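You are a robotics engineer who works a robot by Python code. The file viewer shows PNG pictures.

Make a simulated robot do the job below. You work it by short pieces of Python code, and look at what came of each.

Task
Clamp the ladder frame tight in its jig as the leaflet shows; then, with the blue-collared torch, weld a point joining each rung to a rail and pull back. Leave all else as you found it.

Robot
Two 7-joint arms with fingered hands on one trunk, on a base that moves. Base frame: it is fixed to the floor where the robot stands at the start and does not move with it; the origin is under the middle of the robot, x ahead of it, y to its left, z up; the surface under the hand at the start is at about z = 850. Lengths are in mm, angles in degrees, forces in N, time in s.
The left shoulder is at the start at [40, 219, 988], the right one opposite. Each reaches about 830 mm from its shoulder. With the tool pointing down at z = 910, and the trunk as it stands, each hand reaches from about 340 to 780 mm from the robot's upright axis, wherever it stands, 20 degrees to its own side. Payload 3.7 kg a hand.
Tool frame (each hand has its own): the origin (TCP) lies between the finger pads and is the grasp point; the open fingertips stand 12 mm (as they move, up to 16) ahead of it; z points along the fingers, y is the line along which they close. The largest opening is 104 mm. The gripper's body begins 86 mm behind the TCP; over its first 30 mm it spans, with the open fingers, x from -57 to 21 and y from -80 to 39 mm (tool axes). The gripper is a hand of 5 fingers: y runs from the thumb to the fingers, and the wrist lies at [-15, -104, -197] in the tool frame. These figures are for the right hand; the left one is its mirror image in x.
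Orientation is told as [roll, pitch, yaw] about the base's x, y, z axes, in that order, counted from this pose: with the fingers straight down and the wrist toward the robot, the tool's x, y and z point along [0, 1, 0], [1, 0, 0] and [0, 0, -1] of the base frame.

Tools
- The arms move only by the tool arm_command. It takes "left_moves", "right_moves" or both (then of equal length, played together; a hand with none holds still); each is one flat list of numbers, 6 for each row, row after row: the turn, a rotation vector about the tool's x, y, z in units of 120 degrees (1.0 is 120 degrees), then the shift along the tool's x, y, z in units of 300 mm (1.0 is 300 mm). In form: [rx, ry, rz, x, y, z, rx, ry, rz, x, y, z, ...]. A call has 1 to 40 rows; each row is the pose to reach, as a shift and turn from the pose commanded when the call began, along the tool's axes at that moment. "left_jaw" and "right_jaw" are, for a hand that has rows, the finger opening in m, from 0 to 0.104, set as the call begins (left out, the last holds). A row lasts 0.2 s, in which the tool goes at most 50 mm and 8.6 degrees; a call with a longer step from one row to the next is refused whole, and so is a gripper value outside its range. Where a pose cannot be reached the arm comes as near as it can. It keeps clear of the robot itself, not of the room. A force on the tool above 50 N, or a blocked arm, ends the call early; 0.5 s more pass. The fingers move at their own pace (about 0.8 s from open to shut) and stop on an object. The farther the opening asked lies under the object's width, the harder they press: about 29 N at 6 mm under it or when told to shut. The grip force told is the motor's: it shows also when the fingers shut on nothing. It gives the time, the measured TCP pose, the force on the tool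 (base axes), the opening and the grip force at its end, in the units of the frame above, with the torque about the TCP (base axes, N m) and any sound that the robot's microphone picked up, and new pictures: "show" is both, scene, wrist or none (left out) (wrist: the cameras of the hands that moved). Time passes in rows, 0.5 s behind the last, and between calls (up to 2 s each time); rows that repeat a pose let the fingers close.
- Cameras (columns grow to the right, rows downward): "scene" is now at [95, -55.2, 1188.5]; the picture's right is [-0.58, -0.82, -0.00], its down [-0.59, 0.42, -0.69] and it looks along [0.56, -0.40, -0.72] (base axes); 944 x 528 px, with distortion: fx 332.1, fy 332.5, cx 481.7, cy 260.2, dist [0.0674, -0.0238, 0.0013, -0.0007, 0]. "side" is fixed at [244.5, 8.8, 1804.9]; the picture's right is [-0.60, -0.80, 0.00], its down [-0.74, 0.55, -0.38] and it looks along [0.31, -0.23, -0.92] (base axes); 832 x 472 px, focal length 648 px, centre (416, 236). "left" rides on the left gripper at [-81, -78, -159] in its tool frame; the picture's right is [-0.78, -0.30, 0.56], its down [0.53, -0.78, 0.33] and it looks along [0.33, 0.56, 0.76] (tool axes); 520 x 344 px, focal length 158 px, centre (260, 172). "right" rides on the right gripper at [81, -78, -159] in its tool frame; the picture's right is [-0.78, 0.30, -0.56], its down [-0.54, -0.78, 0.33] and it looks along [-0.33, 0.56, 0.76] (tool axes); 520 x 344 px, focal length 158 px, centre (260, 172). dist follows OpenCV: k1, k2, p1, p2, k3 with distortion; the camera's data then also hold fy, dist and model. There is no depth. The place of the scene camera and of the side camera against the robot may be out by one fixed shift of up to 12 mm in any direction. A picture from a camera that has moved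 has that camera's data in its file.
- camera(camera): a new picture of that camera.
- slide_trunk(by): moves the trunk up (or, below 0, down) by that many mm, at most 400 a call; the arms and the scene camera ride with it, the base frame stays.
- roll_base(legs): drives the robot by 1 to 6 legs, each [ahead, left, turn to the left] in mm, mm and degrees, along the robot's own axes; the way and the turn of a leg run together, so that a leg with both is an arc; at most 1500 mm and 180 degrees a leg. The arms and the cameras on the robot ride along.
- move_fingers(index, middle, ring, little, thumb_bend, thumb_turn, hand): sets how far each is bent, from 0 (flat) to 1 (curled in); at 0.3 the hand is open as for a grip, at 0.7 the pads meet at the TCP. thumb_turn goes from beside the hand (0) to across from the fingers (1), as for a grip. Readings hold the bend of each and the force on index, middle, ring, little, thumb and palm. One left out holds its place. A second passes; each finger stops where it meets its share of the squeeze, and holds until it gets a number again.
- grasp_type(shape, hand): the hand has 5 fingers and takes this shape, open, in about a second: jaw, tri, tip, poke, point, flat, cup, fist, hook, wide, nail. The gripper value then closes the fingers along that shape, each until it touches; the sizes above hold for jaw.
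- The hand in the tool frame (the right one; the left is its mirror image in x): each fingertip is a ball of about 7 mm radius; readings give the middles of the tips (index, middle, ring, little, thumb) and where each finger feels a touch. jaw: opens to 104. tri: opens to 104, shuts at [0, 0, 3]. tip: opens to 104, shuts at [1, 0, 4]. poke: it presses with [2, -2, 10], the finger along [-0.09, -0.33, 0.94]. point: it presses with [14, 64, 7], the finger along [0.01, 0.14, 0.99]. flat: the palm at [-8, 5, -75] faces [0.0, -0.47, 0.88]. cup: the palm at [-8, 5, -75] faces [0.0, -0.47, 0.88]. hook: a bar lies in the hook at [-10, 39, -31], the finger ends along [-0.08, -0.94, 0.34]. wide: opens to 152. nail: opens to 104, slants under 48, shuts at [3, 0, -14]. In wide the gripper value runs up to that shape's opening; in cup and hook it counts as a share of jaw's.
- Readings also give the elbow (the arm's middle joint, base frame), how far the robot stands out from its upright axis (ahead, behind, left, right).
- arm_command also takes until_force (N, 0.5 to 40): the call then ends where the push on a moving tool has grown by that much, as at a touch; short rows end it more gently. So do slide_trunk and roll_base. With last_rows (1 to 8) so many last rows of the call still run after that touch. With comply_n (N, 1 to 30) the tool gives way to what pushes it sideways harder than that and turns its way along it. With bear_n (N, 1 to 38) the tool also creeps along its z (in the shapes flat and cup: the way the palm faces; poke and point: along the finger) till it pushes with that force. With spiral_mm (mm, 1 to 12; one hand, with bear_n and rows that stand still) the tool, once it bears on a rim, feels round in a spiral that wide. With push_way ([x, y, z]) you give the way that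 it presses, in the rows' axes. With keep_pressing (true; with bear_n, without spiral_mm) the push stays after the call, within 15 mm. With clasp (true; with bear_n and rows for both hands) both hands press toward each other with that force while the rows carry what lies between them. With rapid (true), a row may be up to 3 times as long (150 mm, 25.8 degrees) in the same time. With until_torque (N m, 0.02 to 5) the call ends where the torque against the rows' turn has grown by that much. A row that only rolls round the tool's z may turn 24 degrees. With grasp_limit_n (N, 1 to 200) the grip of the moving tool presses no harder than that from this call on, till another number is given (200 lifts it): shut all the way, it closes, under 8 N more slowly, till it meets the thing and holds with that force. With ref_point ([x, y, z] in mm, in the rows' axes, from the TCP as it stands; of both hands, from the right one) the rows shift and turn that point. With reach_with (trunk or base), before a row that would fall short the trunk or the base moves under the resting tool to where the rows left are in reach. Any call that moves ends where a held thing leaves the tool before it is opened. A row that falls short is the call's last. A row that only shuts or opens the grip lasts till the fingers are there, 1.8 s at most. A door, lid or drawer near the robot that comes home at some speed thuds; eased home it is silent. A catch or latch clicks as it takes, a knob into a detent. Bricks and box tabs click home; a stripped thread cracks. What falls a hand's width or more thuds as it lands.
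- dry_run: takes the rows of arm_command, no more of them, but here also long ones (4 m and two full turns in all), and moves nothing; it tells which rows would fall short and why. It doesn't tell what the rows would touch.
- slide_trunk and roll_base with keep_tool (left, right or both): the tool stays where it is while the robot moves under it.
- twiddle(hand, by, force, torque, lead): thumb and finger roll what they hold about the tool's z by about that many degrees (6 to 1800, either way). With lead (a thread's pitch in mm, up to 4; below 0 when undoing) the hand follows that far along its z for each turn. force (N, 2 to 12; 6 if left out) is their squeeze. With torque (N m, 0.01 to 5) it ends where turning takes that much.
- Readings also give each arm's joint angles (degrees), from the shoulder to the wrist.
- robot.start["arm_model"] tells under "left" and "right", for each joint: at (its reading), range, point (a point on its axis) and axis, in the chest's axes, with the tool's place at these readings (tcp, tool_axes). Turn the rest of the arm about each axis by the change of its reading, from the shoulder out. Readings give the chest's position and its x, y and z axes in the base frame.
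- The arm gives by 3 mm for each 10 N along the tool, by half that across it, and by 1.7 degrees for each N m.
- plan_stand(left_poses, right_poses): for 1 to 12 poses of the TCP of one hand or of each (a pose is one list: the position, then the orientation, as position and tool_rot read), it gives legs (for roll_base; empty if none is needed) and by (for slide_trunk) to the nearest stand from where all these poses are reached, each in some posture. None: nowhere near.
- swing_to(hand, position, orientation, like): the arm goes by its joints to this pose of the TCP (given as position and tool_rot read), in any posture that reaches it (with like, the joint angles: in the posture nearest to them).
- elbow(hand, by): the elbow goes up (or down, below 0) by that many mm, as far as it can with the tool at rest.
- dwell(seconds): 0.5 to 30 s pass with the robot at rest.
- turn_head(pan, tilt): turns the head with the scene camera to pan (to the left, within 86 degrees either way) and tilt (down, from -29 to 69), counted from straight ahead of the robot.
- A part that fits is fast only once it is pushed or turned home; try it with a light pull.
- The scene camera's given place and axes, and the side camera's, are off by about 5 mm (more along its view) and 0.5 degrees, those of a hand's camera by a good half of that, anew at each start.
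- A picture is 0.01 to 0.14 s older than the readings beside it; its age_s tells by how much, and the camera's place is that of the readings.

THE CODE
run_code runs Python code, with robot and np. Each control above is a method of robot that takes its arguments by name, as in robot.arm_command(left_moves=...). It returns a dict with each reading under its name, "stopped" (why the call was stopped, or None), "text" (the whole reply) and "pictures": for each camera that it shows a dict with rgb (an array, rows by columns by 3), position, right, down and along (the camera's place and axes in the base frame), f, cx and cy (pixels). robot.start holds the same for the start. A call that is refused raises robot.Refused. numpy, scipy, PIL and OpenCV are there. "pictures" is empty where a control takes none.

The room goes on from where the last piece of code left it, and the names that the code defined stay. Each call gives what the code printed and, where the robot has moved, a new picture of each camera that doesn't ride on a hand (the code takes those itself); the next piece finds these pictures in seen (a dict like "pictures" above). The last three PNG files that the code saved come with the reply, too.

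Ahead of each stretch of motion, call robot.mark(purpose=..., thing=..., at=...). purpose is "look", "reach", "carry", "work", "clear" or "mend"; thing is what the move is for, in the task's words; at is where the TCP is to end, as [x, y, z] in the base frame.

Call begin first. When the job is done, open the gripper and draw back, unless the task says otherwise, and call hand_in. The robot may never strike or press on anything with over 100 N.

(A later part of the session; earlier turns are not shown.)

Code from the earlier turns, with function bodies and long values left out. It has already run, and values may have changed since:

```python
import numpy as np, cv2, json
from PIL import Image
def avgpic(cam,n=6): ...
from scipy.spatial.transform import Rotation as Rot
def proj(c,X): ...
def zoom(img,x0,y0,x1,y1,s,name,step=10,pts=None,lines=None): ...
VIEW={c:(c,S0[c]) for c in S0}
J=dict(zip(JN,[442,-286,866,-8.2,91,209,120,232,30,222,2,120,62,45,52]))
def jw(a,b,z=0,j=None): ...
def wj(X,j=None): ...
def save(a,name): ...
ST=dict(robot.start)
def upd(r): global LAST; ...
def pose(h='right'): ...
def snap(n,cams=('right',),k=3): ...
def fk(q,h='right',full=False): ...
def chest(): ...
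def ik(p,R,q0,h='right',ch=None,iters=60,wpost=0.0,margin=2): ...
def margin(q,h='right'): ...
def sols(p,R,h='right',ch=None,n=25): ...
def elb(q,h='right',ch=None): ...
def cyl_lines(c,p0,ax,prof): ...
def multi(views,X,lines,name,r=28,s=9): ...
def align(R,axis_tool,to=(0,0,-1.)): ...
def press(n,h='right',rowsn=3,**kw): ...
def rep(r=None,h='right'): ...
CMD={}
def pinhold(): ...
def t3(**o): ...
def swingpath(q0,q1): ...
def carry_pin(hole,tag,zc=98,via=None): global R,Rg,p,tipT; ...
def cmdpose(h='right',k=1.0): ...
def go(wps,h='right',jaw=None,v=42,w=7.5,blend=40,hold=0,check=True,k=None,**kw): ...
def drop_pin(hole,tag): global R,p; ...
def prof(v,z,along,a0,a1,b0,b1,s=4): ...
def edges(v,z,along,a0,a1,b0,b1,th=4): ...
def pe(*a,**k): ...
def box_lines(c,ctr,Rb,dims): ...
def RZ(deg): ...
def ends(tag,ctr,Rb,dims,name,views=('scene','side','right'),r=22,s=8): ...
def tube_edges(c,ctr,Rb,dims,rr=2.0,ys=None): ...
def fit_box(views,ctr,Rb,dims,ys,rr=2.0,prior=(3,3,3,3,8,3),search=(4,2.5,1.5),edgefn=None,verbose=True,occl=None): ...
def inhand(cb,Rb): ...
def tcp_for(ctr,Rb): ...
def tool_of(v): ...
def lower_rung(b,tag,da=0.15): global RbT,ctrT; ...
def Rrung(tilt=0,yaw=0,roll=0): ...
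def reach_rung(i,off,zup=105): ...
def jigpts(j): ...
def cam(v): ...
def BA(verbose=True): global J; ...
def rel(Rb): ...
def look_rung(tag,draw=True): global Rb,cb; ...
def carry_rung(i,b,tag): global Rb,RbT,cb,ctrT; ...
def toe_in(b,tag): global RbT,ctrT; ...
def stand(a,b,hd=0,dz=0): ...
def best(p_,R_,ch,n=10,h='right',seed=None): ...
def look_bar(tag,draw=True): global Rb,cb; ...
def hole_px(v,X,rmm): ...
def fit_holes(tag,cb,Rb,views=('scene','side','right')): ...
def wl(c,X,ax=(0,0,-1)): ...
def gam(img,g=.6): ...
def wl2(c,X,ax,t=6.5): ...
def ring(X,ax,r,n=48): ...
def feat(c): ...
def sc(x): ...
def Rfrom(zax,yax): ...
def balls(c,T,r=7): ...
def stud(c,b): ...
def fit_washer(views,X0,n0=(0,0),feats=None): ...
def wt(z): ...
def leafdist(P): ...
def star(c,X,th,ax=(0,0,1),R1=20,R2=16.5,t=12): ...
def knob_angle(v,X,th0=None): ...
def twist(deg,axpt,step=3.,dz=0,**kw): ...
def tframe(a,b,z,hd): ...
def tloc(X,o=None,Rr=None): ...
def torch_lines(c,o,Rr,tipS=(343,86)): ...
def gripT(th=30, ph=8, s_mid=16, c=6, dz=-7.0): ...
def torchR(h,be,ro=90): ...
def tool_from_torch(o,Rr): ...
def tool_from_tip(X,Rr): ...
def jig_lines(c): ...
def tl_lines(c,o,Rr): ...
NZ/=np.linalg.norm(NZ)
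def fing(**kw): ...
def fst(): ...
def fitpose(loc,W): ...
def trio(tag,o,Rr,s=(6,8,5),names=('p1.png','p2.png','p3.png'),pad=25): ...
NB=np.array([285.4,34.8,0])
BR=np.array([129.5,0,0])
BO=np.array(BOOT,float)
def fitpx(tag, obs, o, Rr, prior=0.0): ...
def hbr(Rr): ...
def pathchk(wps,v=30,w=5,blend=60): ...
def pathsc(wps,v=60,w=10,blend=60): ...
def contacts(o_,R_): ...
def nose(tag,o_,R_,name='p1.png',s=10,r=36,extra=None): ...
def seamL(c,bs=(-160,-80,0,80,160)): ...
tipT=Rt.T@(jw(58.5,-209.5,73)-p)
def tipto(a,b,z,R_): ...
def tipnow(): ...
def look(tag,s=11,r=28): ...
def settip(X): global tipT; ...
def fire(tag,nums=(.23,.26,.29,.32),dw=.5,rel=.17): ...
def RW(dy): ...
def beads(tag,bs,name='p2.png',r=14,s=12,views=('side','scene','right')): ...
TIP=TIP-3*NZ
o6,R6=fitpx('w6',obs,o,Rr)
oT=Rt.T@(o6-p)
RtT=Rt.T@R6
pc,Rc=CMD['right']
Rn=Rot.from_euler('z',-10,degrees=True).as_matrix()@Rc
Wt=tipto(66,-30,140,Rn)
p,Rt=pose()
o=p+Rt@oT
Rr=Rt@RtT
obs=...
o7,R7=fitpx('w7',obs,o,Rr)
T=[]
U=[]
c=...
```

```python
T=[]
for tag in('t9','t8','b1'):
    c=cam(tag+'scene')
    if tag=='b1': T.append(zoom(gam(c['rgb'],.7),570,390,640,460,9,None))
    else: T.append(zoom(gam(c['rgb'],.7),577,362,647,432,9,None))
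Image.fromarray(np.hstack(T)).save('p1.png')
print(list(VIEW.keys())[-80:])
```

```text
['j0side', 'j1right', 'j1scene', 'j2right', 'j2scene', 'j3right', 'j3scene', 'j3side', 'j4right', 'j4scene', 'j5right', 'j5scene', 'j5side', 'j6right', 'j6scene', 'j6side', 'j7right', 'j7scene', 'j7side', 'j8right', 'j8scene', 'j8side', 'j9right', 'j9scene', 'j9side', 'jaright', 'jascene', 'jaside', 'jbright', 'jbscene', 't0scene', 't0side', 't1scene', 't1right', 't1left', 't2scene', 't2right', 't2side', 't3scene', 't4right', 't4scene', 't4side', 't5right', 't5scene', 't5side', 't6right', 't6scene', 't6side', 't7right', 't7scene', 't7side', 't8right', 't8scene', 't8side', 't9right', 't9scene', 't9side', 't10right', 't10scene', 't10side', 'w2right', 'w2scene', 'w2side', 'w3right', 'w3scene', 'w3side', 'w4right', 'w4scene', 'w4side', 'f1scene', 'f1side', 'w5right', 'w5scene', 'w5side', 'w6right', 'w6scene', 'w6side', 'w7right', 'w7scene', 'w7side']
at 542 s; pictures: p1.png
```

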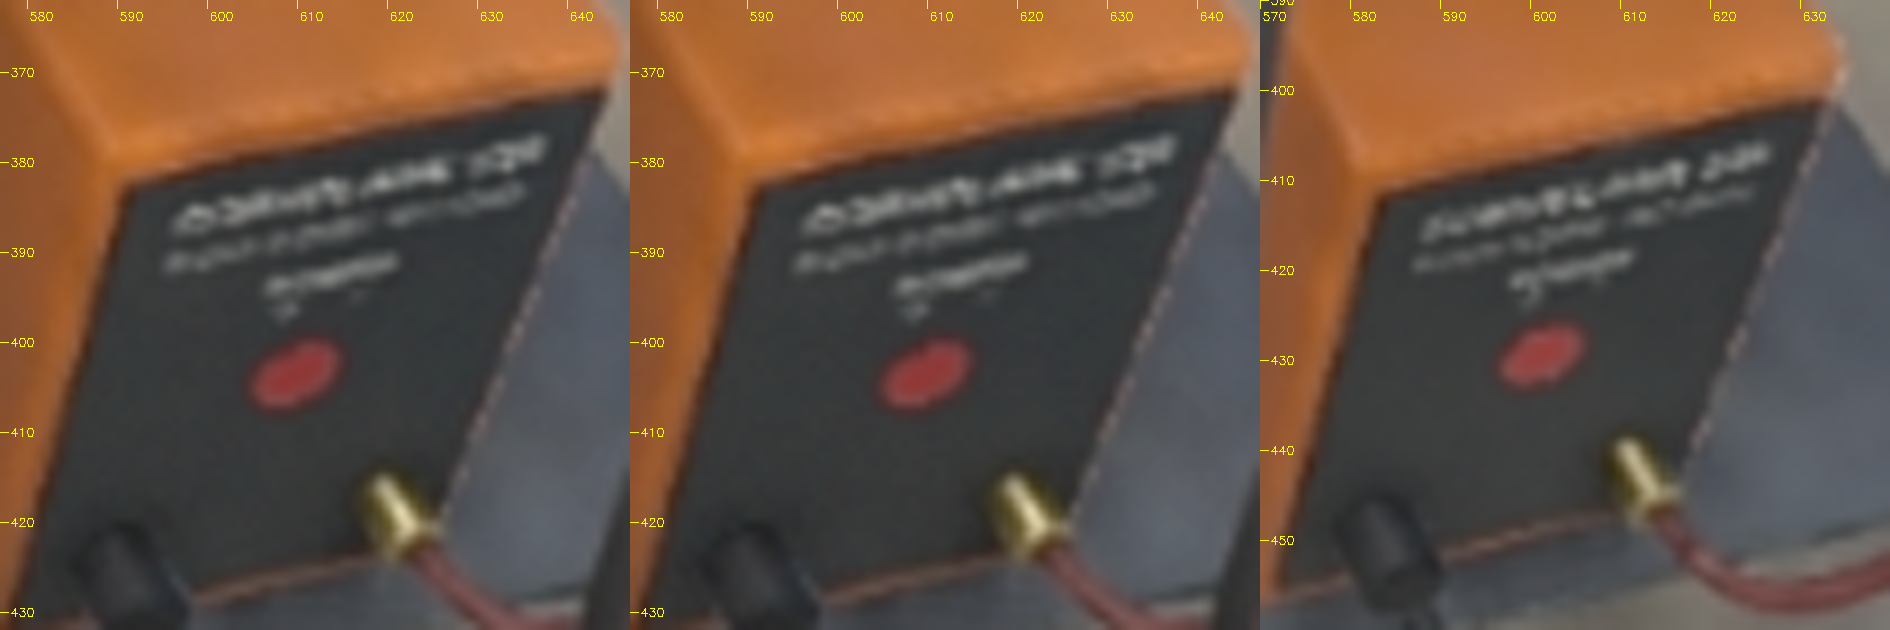

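```python
p,Rt=pose()
pc,Rc=CMD['right'];RtT=Rc.T@R7;oT=Rc.T@(o7-pc);settip(jw(75.4,-55.4,139.7))
def Rh(h,be=34,ro=108): return torchR(h,be,ro)@RtT.T
def wireto(a,b,z,R_): 
    return (jw(a,b,z)-R_@(tipT+12*RtT@NZ),R_)
for b in(-80,0,80,160):
    for h in(0,8,16,24):
        W=wireto(79,b,32,Rh(h));q=best(*W,chest(),n=8,seed=np.array(ST['right_joint angles'],float))
        q2,e=ik(*W,np.array(ST['right_joint angles'],float))
        d=wj(W[0]+W[1]@oT)-[79,b,32]
        print(b,h,wj(W[0]).round(0),None if q is None else round(margin(q)),q2.round(0),round(margin(q2)),'strut el',np.degrees(np.arctan2(d[2],np.hypot(*d[:2]))).round(),'hd',np.degrees(np.arctan2(-d[1],-d[0])).round())
```

```text
-80 0 [-151.  -70.  310.] 10 [ 86.  60. -54. 110. 103. -81. 167.] 5 strut el 48.0 hd 7.0
-80 8 [-150. -102.  310.] 25 [ 83.  62. -51. 104. 110. -85. 151.] 21 strut el 48.0 hd 15.0
-80 16 [-145. -133.  310.] 26 [ 82.  62. -50.  95. 115. -91. 136.] 24 strut el 48.0 hd 23.0
-80 24 [-135. -164.  310.] 24 [  83.   60.  -50.   84.  117. -100.  123.] 15 strut el 48.0 hd 31.0
0 0 [-151.   10.  310.] 5 [ 125.   51. -105.  110.  115.  -55.  170.] 2 strut el 48.0 hd 7.0
0 8 [-150.  -22.  310.] 12 [ 87.  51. -56. 105. 104. -82. 162.] 10 strut el 48.0 hd 15.0
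0 16 [-145.  -53.  310.] 33 [ 85.  53. -53.  98. 110. -87. 147.] 25 strut el 48.0 hd 23.0
0 24 [-135.  -84.  310.] 28 [ 85.  53. -52.  89. 114. -94. 132.] 21 strut el 48.0 hd 31.0
80 0 [-151.   90.  310.] 3 [ 138.   32. -123.  105.  128.  -38.  170.] 2 strut el 48.0 hd 7.0
80 8 [-150.   58.  310.] 4 [ 92.  40. -63. 103.  99. -77. 170.] 2 strut el 48.0 hd 15.0
80 16 [-145.   27.  310.] 23 [ 87.  43. -57.  98. 104. -83. 155.] 17 strut el 48.0 hd 23.0
80 24 [-135.   -4.  310.] 36 [ 86.  43. -55.  90. 109. -89. 141.] 26 strut el 48.0 hd 31.0
160 0 [-151.  170.  310.] 3 [ 140.   16. -127.   97.  139.  -32.  169.] 3 strut el 48.0 hd 7.0
160 8 [-150.  138.  310.] 7 [118.  30. -99.  97. 115. -53. 170.] 2 strut el 48.0 hd 15.0
160 16 [-145.  107.  310.] 14 [ 90.  31. -61.  93.  99. -79. 162.] 10 strut el 48.0 hd 23.0
160 24 [-135.   76.  310.] 28 [ 89.  33. -59.  87. 105. -84. 147.] 25 strut el 48.0 hd 31.0
at 542 s; pictures: none, as the robot has not moved
```

```python
R2h=Rh(10)
Wt=wireto(75,-79,50,R2h)
robot.mark(purpose='reach',thing='seam of rung 2 and the far rail, with the torch wire',at=[float(x) for x in Wt[0]])
r=go([Wt],v=14,w=2,hold=3,k=0);fst()
def look(tag,s=11,r=28):
    snap(tag,('right','scene','side'));pc,Rt=CMD['right'] if CMD['right'] is not None else pose();R_=Rt@RtT;X=pc+Rt@tipT;o_=X-R_@TIP
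    print('model nozzle',wj(X).round(1),'wire',wj(X+12*R_@NZ).round(1),'px',[proj(cam(tag+v),X)[0].round(1).tolist() for v in('side','scene','right')],'back px',[proj(cam(tag+v),o_+R_@NB)[0].round(1).tolist() for v in('side','scene')])
    nose(tag,o_,R_,extra=seamL,s=s,r=r)
look('w8')
```

```text
t 543.6 | jig [-155.3 -109.1  329.1] rot [ 24.5  75.7 -73.8] F [0.4, -0.5, -10.2] T [0.36, -0.13, -0.01] gap 55.0 grip 19.8 ff [0.0, 19.6, 2.0, 0.1, 17.2, 0.1]  
     {'right_mean force': [-0.08, -0.37, -11.25], 'right_touch': [None, [-8.8, 38.8, -42.2], [-24.4, 30.8, -47.3], None, [4.5, 18.2, -20.0]]}
   bend [0.08, 0.61, 0.7, 0.69, 0.79, 1.0] tips [[8.0, 88.0, -15.4], [-11.2, 19.2, 3.4], [-25.3, 9.3, -3.9], [-42.2, 10.5, -11.5], [4.8, 18.1, -13.7]]
   touch [None, [-8.8, 38.8, -42.2], [-24.4, 30.8, -47.3], None, [4.5, 18.2, -20.0]]
model nozzle [ 72.5 -82.   61.4] wire [ 75. -79.  50.] px [[518.3, 190.9], [449.9, 283.5], [198.9, 68.9]] back px [[541.5, 171.9], [457.9, 260.8]]
at 544 s; pictures: scene, side, p1.png
```

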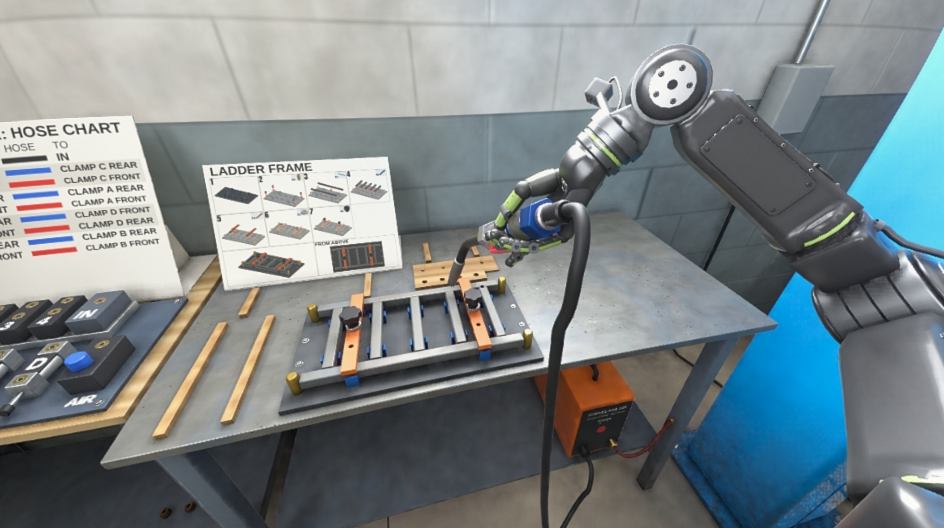

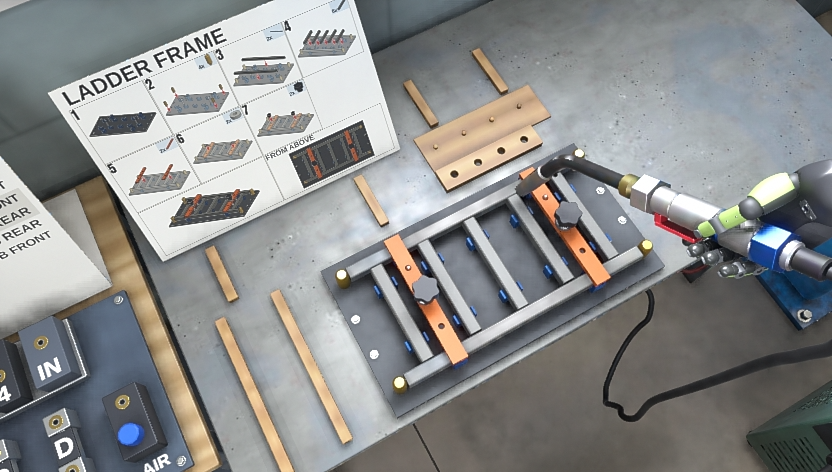

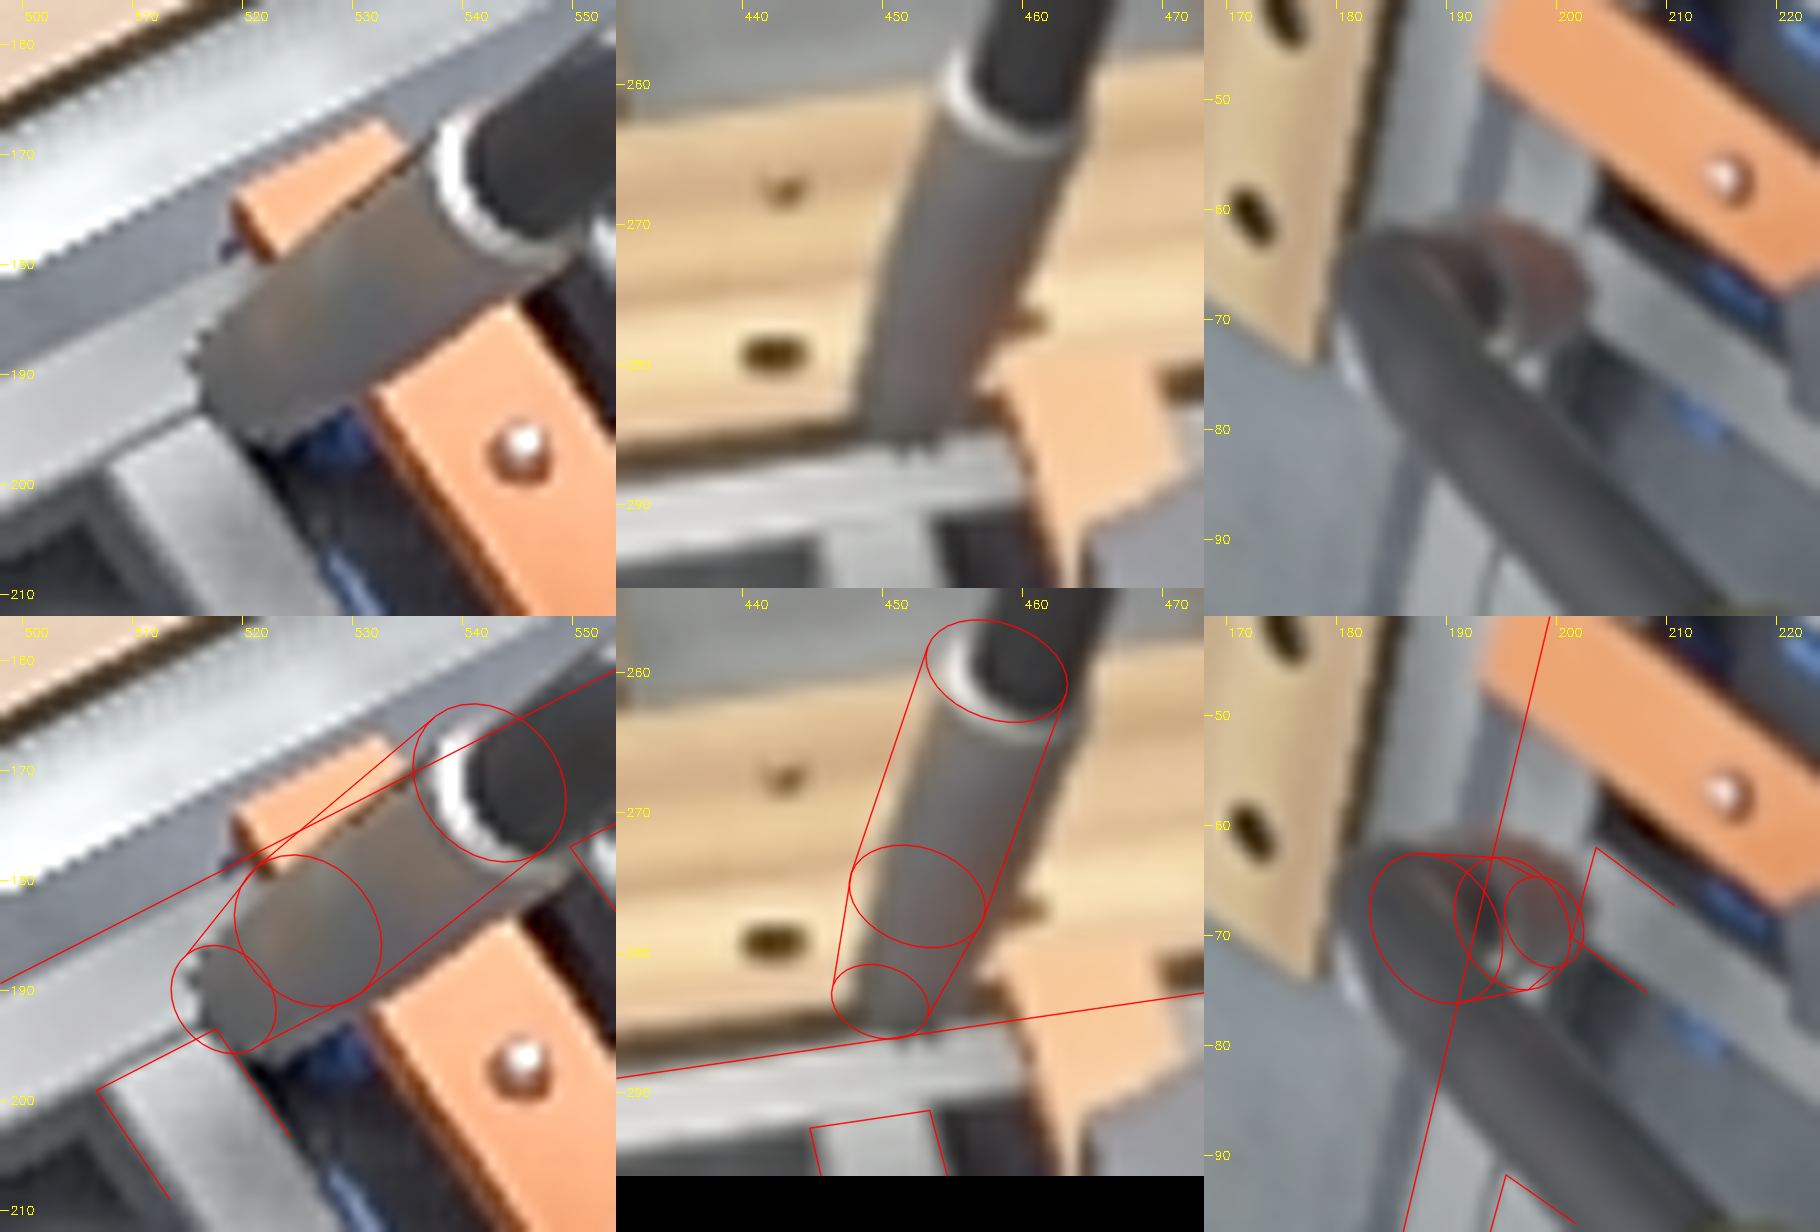

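```python
def seat(b,h,tag,X,f=4):
    settip(X);R_=Rh(h);hd=np.radians(h+7)
    r=go([wireto(77.5,b-.8,39,R_),wireto(78.3,b-.5,31,R_),wireto(78.3+5.5*np.cos(hd),b-.5+5.5*np.sin(hd),24,R_)],v=3,w=2,blend=3,k=0,until_force=f,hold=1);fst()
    look(tag)
X,e=t3(w8side=(520.3,191.2),w8scene=(451.7,283.7));print(wj(X),e)
seat(-80,10,'w9',X)
```

```text
[ 71.04 -85.27  60.86] [array([ 0.3, -0.4]), array([-0.3,  0.2])]
t 546.1 | jig [-149.1 -106.4  309.3] rot [ 24.2  75.6 -73.9] F [-0.2, -0.6, -10.3] T [0.32, -0.18, 0.03] gap 55.0 grip 19.6 ff [0.0, 19.5, 2.2, 0.2, 17.2, 0.1] | stop stopped in row 10 (right hand): the force on the tool changed by as much as was asked; the commanded pose now lies on the row's line, as far along as the tool got
     {'right_touch': [None, [-8.6, 39.5, -42.1], [-24.2, 29.7, -47.4], None, [4.2, 17.2, -19.9]]}
   bend [0.08, 0.61, 0.7, 0.69, 0.8, 1.0] tips [[8.0, 88.0, -15.4], [-11.2, 19.2, 3.4], [-25.3, 9.3, -3.9], [-42.2, 10.5, -11.5], [4.8, 18.1, -13.7]]
   touch [None, [-8.6, 39.5, -42.1], [-24.2, 29.7, -47.4], None, [4.2, 17.2, -19.9]]
model nozzle [ 74.5 -82.1  41.5] wire [ 76.9 -79.1  30.2] px [[515.9, 195.6], [450.2, 289.9], [199.2, 69.2]] back px [[538.6, 177.2], [458.2, 268.0]]
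at 546 s; pictures: scene, side, p1.png
```

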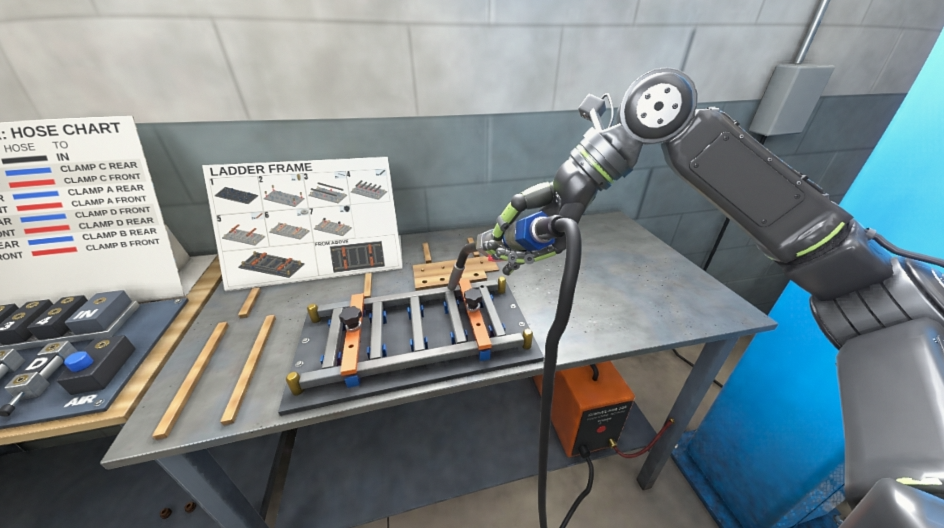

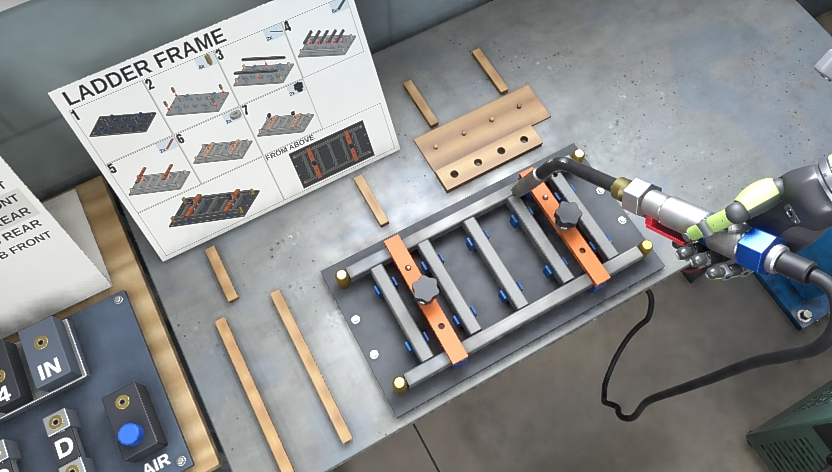

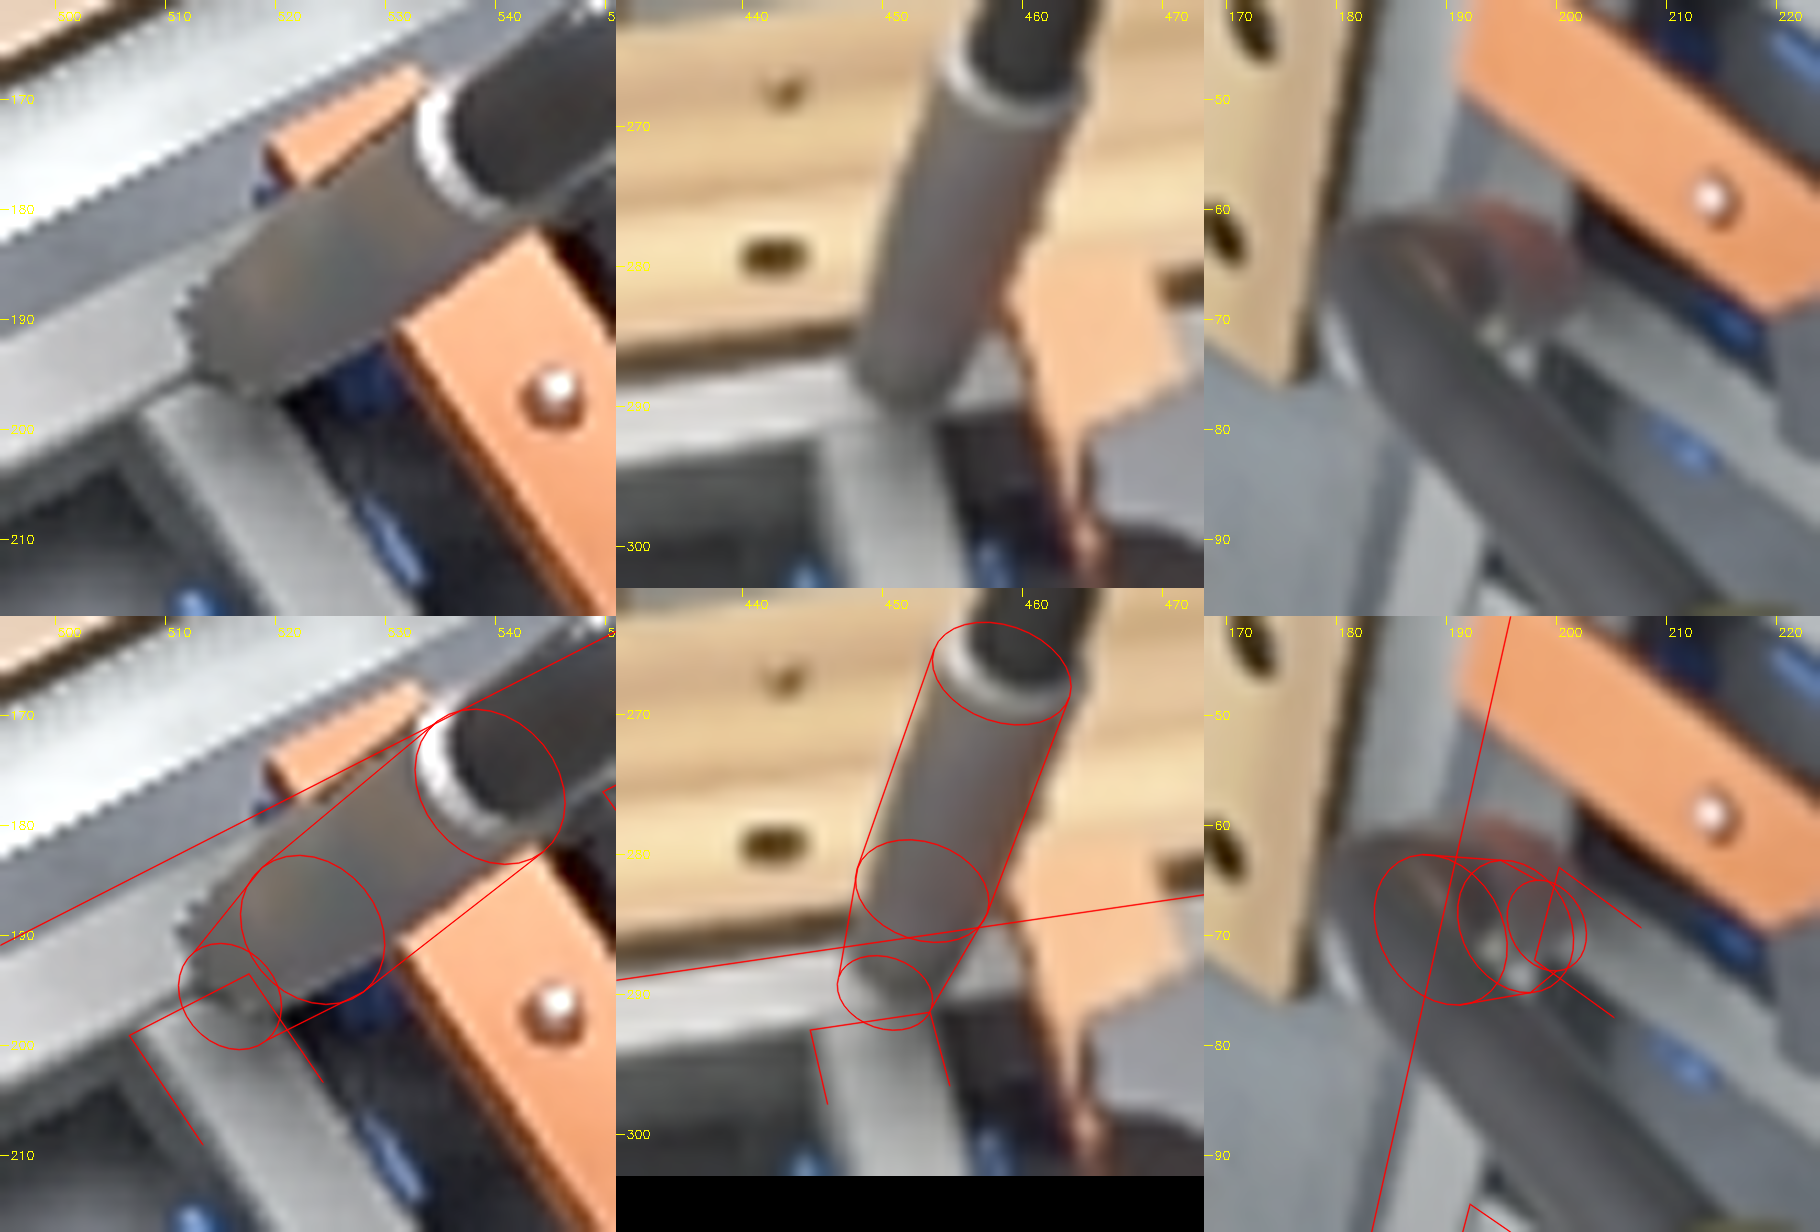

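```python
X,e=t3(w9side=(516.7,192.8),w9scene=(451.3,287.7));print(wj(X),e,wj(X+12*pose()[1]@RtT@NZ))
def lean(h,d=4.5):
    p,R_=pose();hd=np.radians(h+7+J['yaw']);u=np.array([.62*np.cos(hd),.62*np.sin(hd),-.78]);CMD['right']=None
    go([(p+u*d,R_)],v=3,hold=2);fst()
lean(10)
look('wa')
```

```text
[ 76.78 -84.77  45.31] [array([ 0.2, -0.2]), array([-0.2,  0.1])] [ 79.24 -81.72  33.96]
t 547.2 | jig [-149.1 -105.1  309.1] rot [ 23.6  75.5 -74.1] F [-5.0, -0.6, -4.6] T [0.15, 0.02, -0.16] gap 54.6 grip 18.8 ff [0.0, 18.5, 2.2, 0.2, 16.7, 0.0]  
     {'right_mean force': [-5.22, -0.53, -4.86], 'right_touch': [None, [-8.7, 39.0, -42.2], [-24.5, 30.3, -47.9], None, [2.8, 17.0, -20.4]]}
   bend [0.08, 0.61, 0.7, 0.69, 0.8, 1.0] tips [[8.0, 88.0, -15.4], [-11.2, 19.2, 3.4], [-25.3, 9.3, -3.9], [-42.2, 10.5, -11.5], [3.9, 18.0, -14.3]]
   touch [None, [-8.7, 39.0, -42.2], [-24.5, 30.3, -47.9], None, [2.8, 17.0, -20.4]]
model nozzle [ 77.2 -81.3  38. ] wire [ 79.6 -78.3  26.7] px [[514.2, 195.5], [449.6, 290.5], [198.8, 68.2]] back px [[536.7, 177.2], [457.5, 268.7]]
at 547 s; pictures: scene, side, p1.png
```

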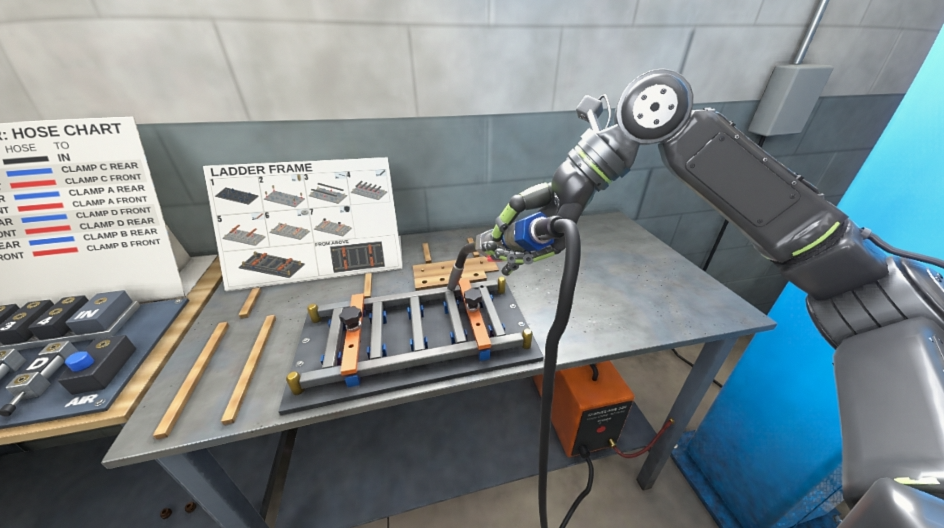

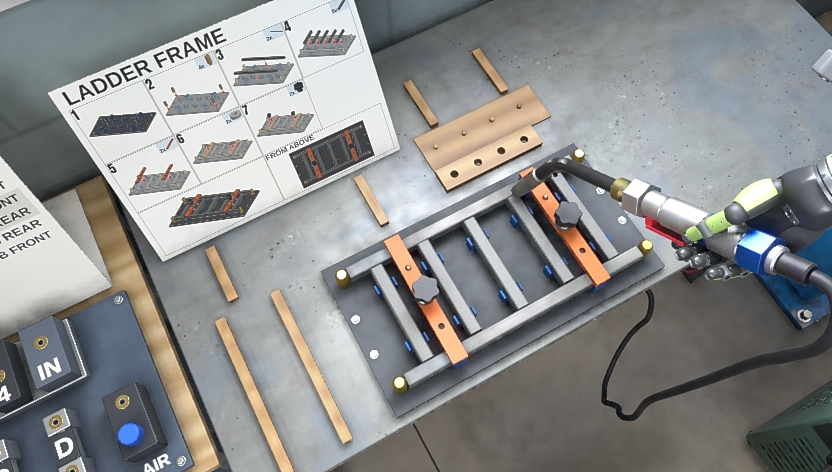

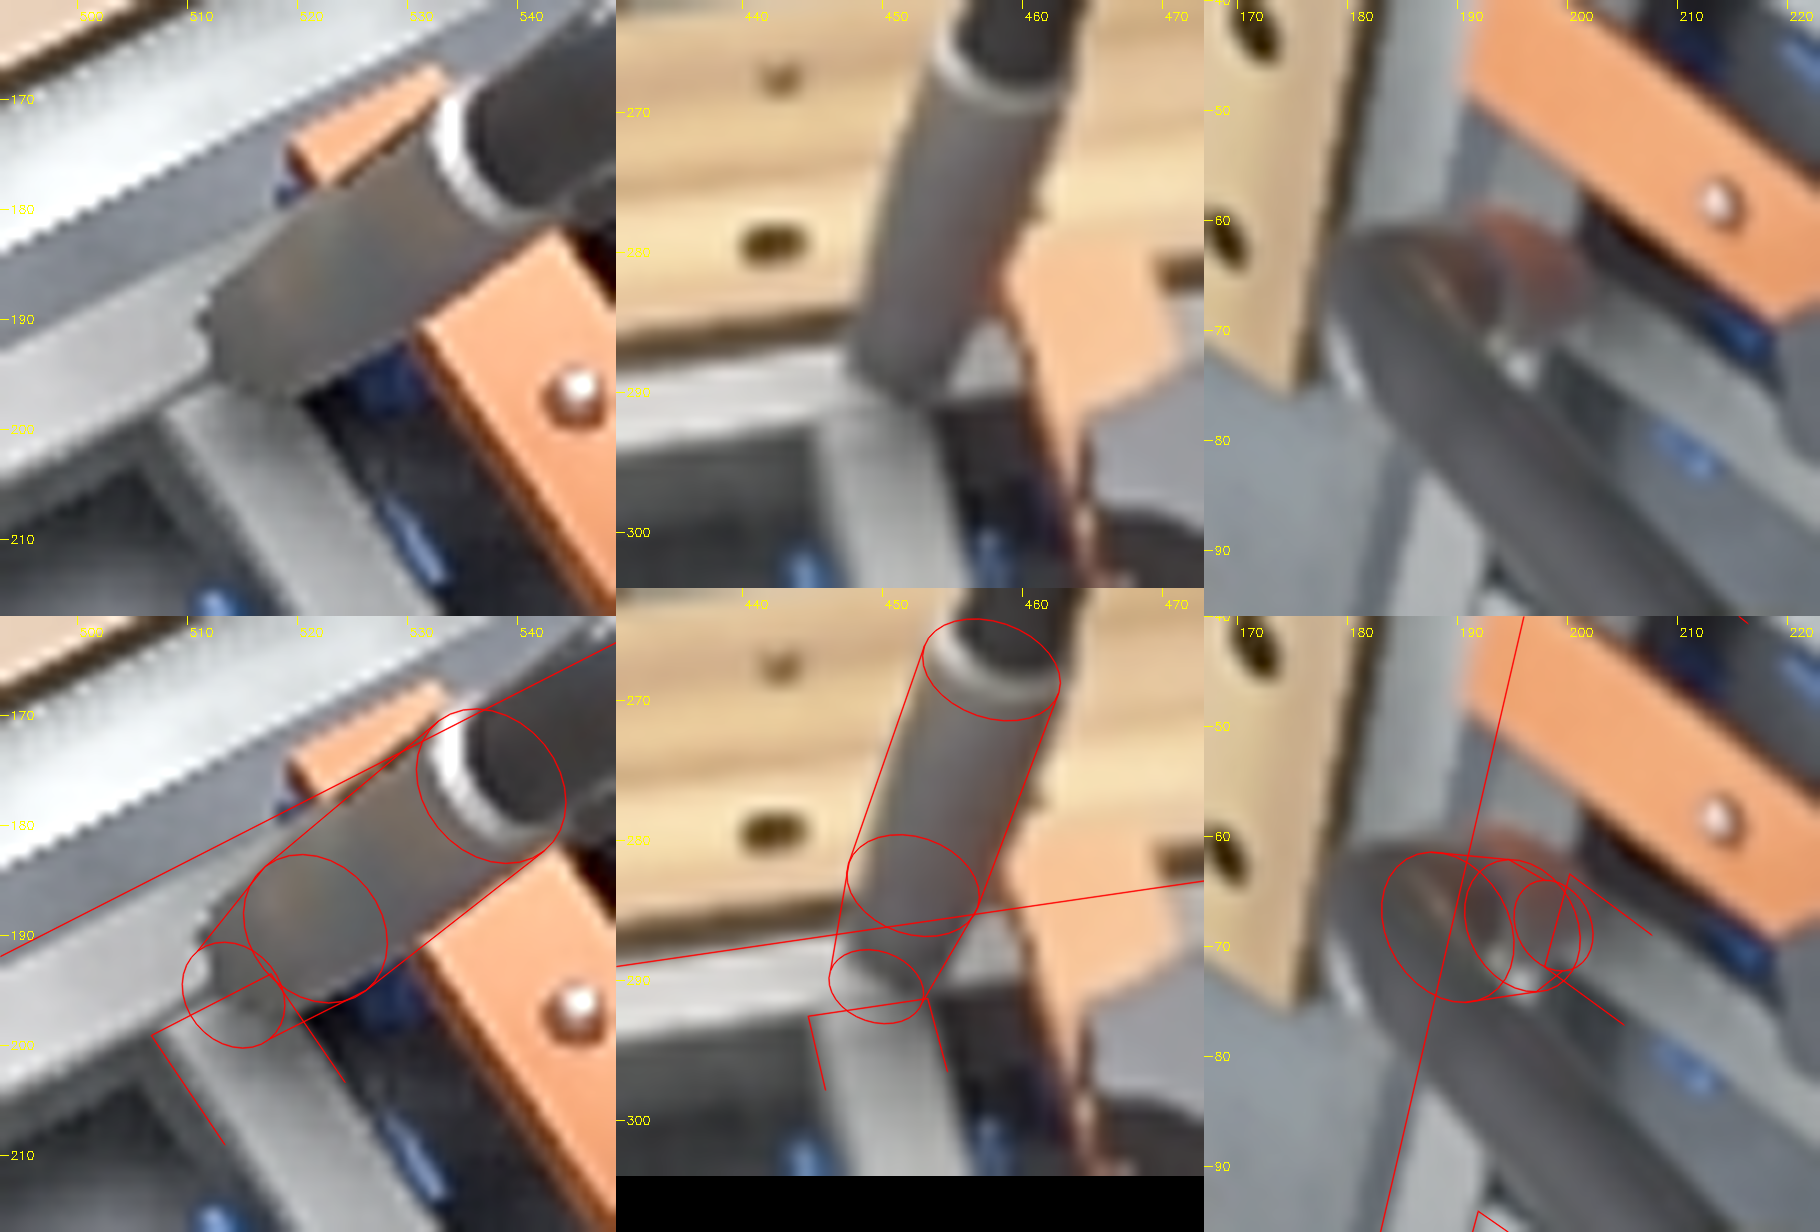

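```python
def glare(b,store=None):
    pic=robot.camera(camera='side')['pictures']['side'];VIEW['gside']=('side',pic);c=cam('gside')
    if store: VIEW[store+'side']=('side',pic)
    u,w=proj(c,jw(79.5,b,32))[0].astype(int);return float((pic['rgb'][w-10:w+11,u-12:u+10].min(2)>240).mean())
def fire(tag,b,nums=(.15,.18,.21,.24),dw=1.0,rel=.10):
    g0=glare(b);on=False
    for n in nums:
        r=upd(robot.move_fingers(hand='right',index=n));g=glare(b,tag);print('index',n,'glare',round(g0,2),round(g,2));rep(r)
        if r.get('heard') or g>g0+.1: on=True;break
    if on and dw:
        r=upd(robot.dwell(seconds=dw));rep(r);print('glare',glare(b,tag+'b'))
    r=upd(robot.move_fingers(hand='right',index=rel));print('release');rep(r);print('glare',glare(b))
    return on
robot.mark(purpose='work',thing='weld point joining rung 2 to the far rail',at=[float(x) for x in pose()[0]])
print(fire('f2',-80))
look('wb')
save(np.hstack([cv2.resize(VIEW[k][1]['rgb'][120:270,440:640],None,fx=4,fy=4) for k in('f2side','f2bside') if k in VIEW]),'p2.png')
```

```text
index 0.15 glare 0.0 0.0
t 548.2 | jig [-148.1 -105.8  309. ] rot [ 22.8  75.2 -75.3] F [-4.7, -0.8, -5.4] T [0.01, 0.09, -0.26] gap 48.5 grip 20.5 ff [5.4, 16.7, 1.6, 0.0, 17.3, 0.0]  
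     {'right_mean force': [-5.16, -0.89, -5.18], 'right_touch': [[10.2, 69.3, -20.1], [-9.0, 38.9, -40.6], [-23.1, 29.9, -46.5], None, [3.2, 17.2, -20.5]]}
index 0.18 glare 0.0 0.0
t 549.1 | jig [-148.1 -105.7  309.1] rot [ 22.7  75.1 -75.3] F [-5.0, -1.6, -5.3] T [0.0, 0.11, -0.27] gap 48.5 grip 20.1 ff [5.5, 16.6, 1.7, 0.0, 17.2, 0.0]  
     {'right_mean force': [-5.58, -1.35, -5.59], 'right_touch': [[9.9, 68.9, -19.9], [-8.9, 38.8, -41.3], [-23.4, 29.8, -45.9], None, [3.1, 16.8, -20.1]]}
index 0.21 glare 0.0 0.0
t 550.0 | jig [-148.1 -105.7  309.1] rot [ 22.7  75.1 -75.3] F [-5.3, -2.1, -5.6] T [0.01, 0.12, -0.29] gap 48.5 grip 20.6 ff [5.6, 16.6, 1.5, 0.1, 17.2, 0.0]  
     {'right_mean force': [-5.28, -1.26, -5.93], 'right_touch': [[10.9, 69.2, -19.9], [-9.0, 39.4, -40.8], [-22.1, 30.0, -46.1], None, [2.8, 17.1, -19.8]]}
index 0.24 glare 0.0 0.0
t 550.9 | jig [-148.1 -105.6  309.1] rot [ 22.8  75.2 -75.1] F [-4.5, -1.4, -5.8] T [-0.02, 0.11, -0.26] gap 48.4 grip 20.5 ff [5.5, 16.7, 1.6, 0.1, 17.3, 0.1]  
     {'right_mean force': [-5.24, -1.23, -5.81], 'right_touch': [[9.6, 69.1, -19.7], [-9.1, 39.2, -41.9], [-23.5, 30.3, -46.7], None, [3.0, 17.2, -20.6]]}
release
t 551.8 | jig [-149.8 -105.8  309.2] rot [ 23.6  75.5 -74.3] F [-4.9, -0.9, -5.3] T [0.16, 0.05, -0.17] gap 53.3 grip 21.2 ff [0.0, 21.0, 2.1, 0.2, 19.4, 0.1]  
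     {'right_mean force': [-5.14, -1.14, -5.52], 'right_touch': [None, [-9.1, 39.3, -41.8], [-24.1, 29.8, -47.7], None, [2.7, 17.1, -20.1]]}
glare 0.0
False
model nozzle [ 77.2 -81.3  38. ] wire [ 79.6 -78.3  26.7] px [[514.2, 195.5], [449.6, 290.5], [198.8, 68.1]] back px [[536.7, 177.2], [457.5, 268.7]]
at 552 s; pictures: scene, side, p1.png, p2.png
```

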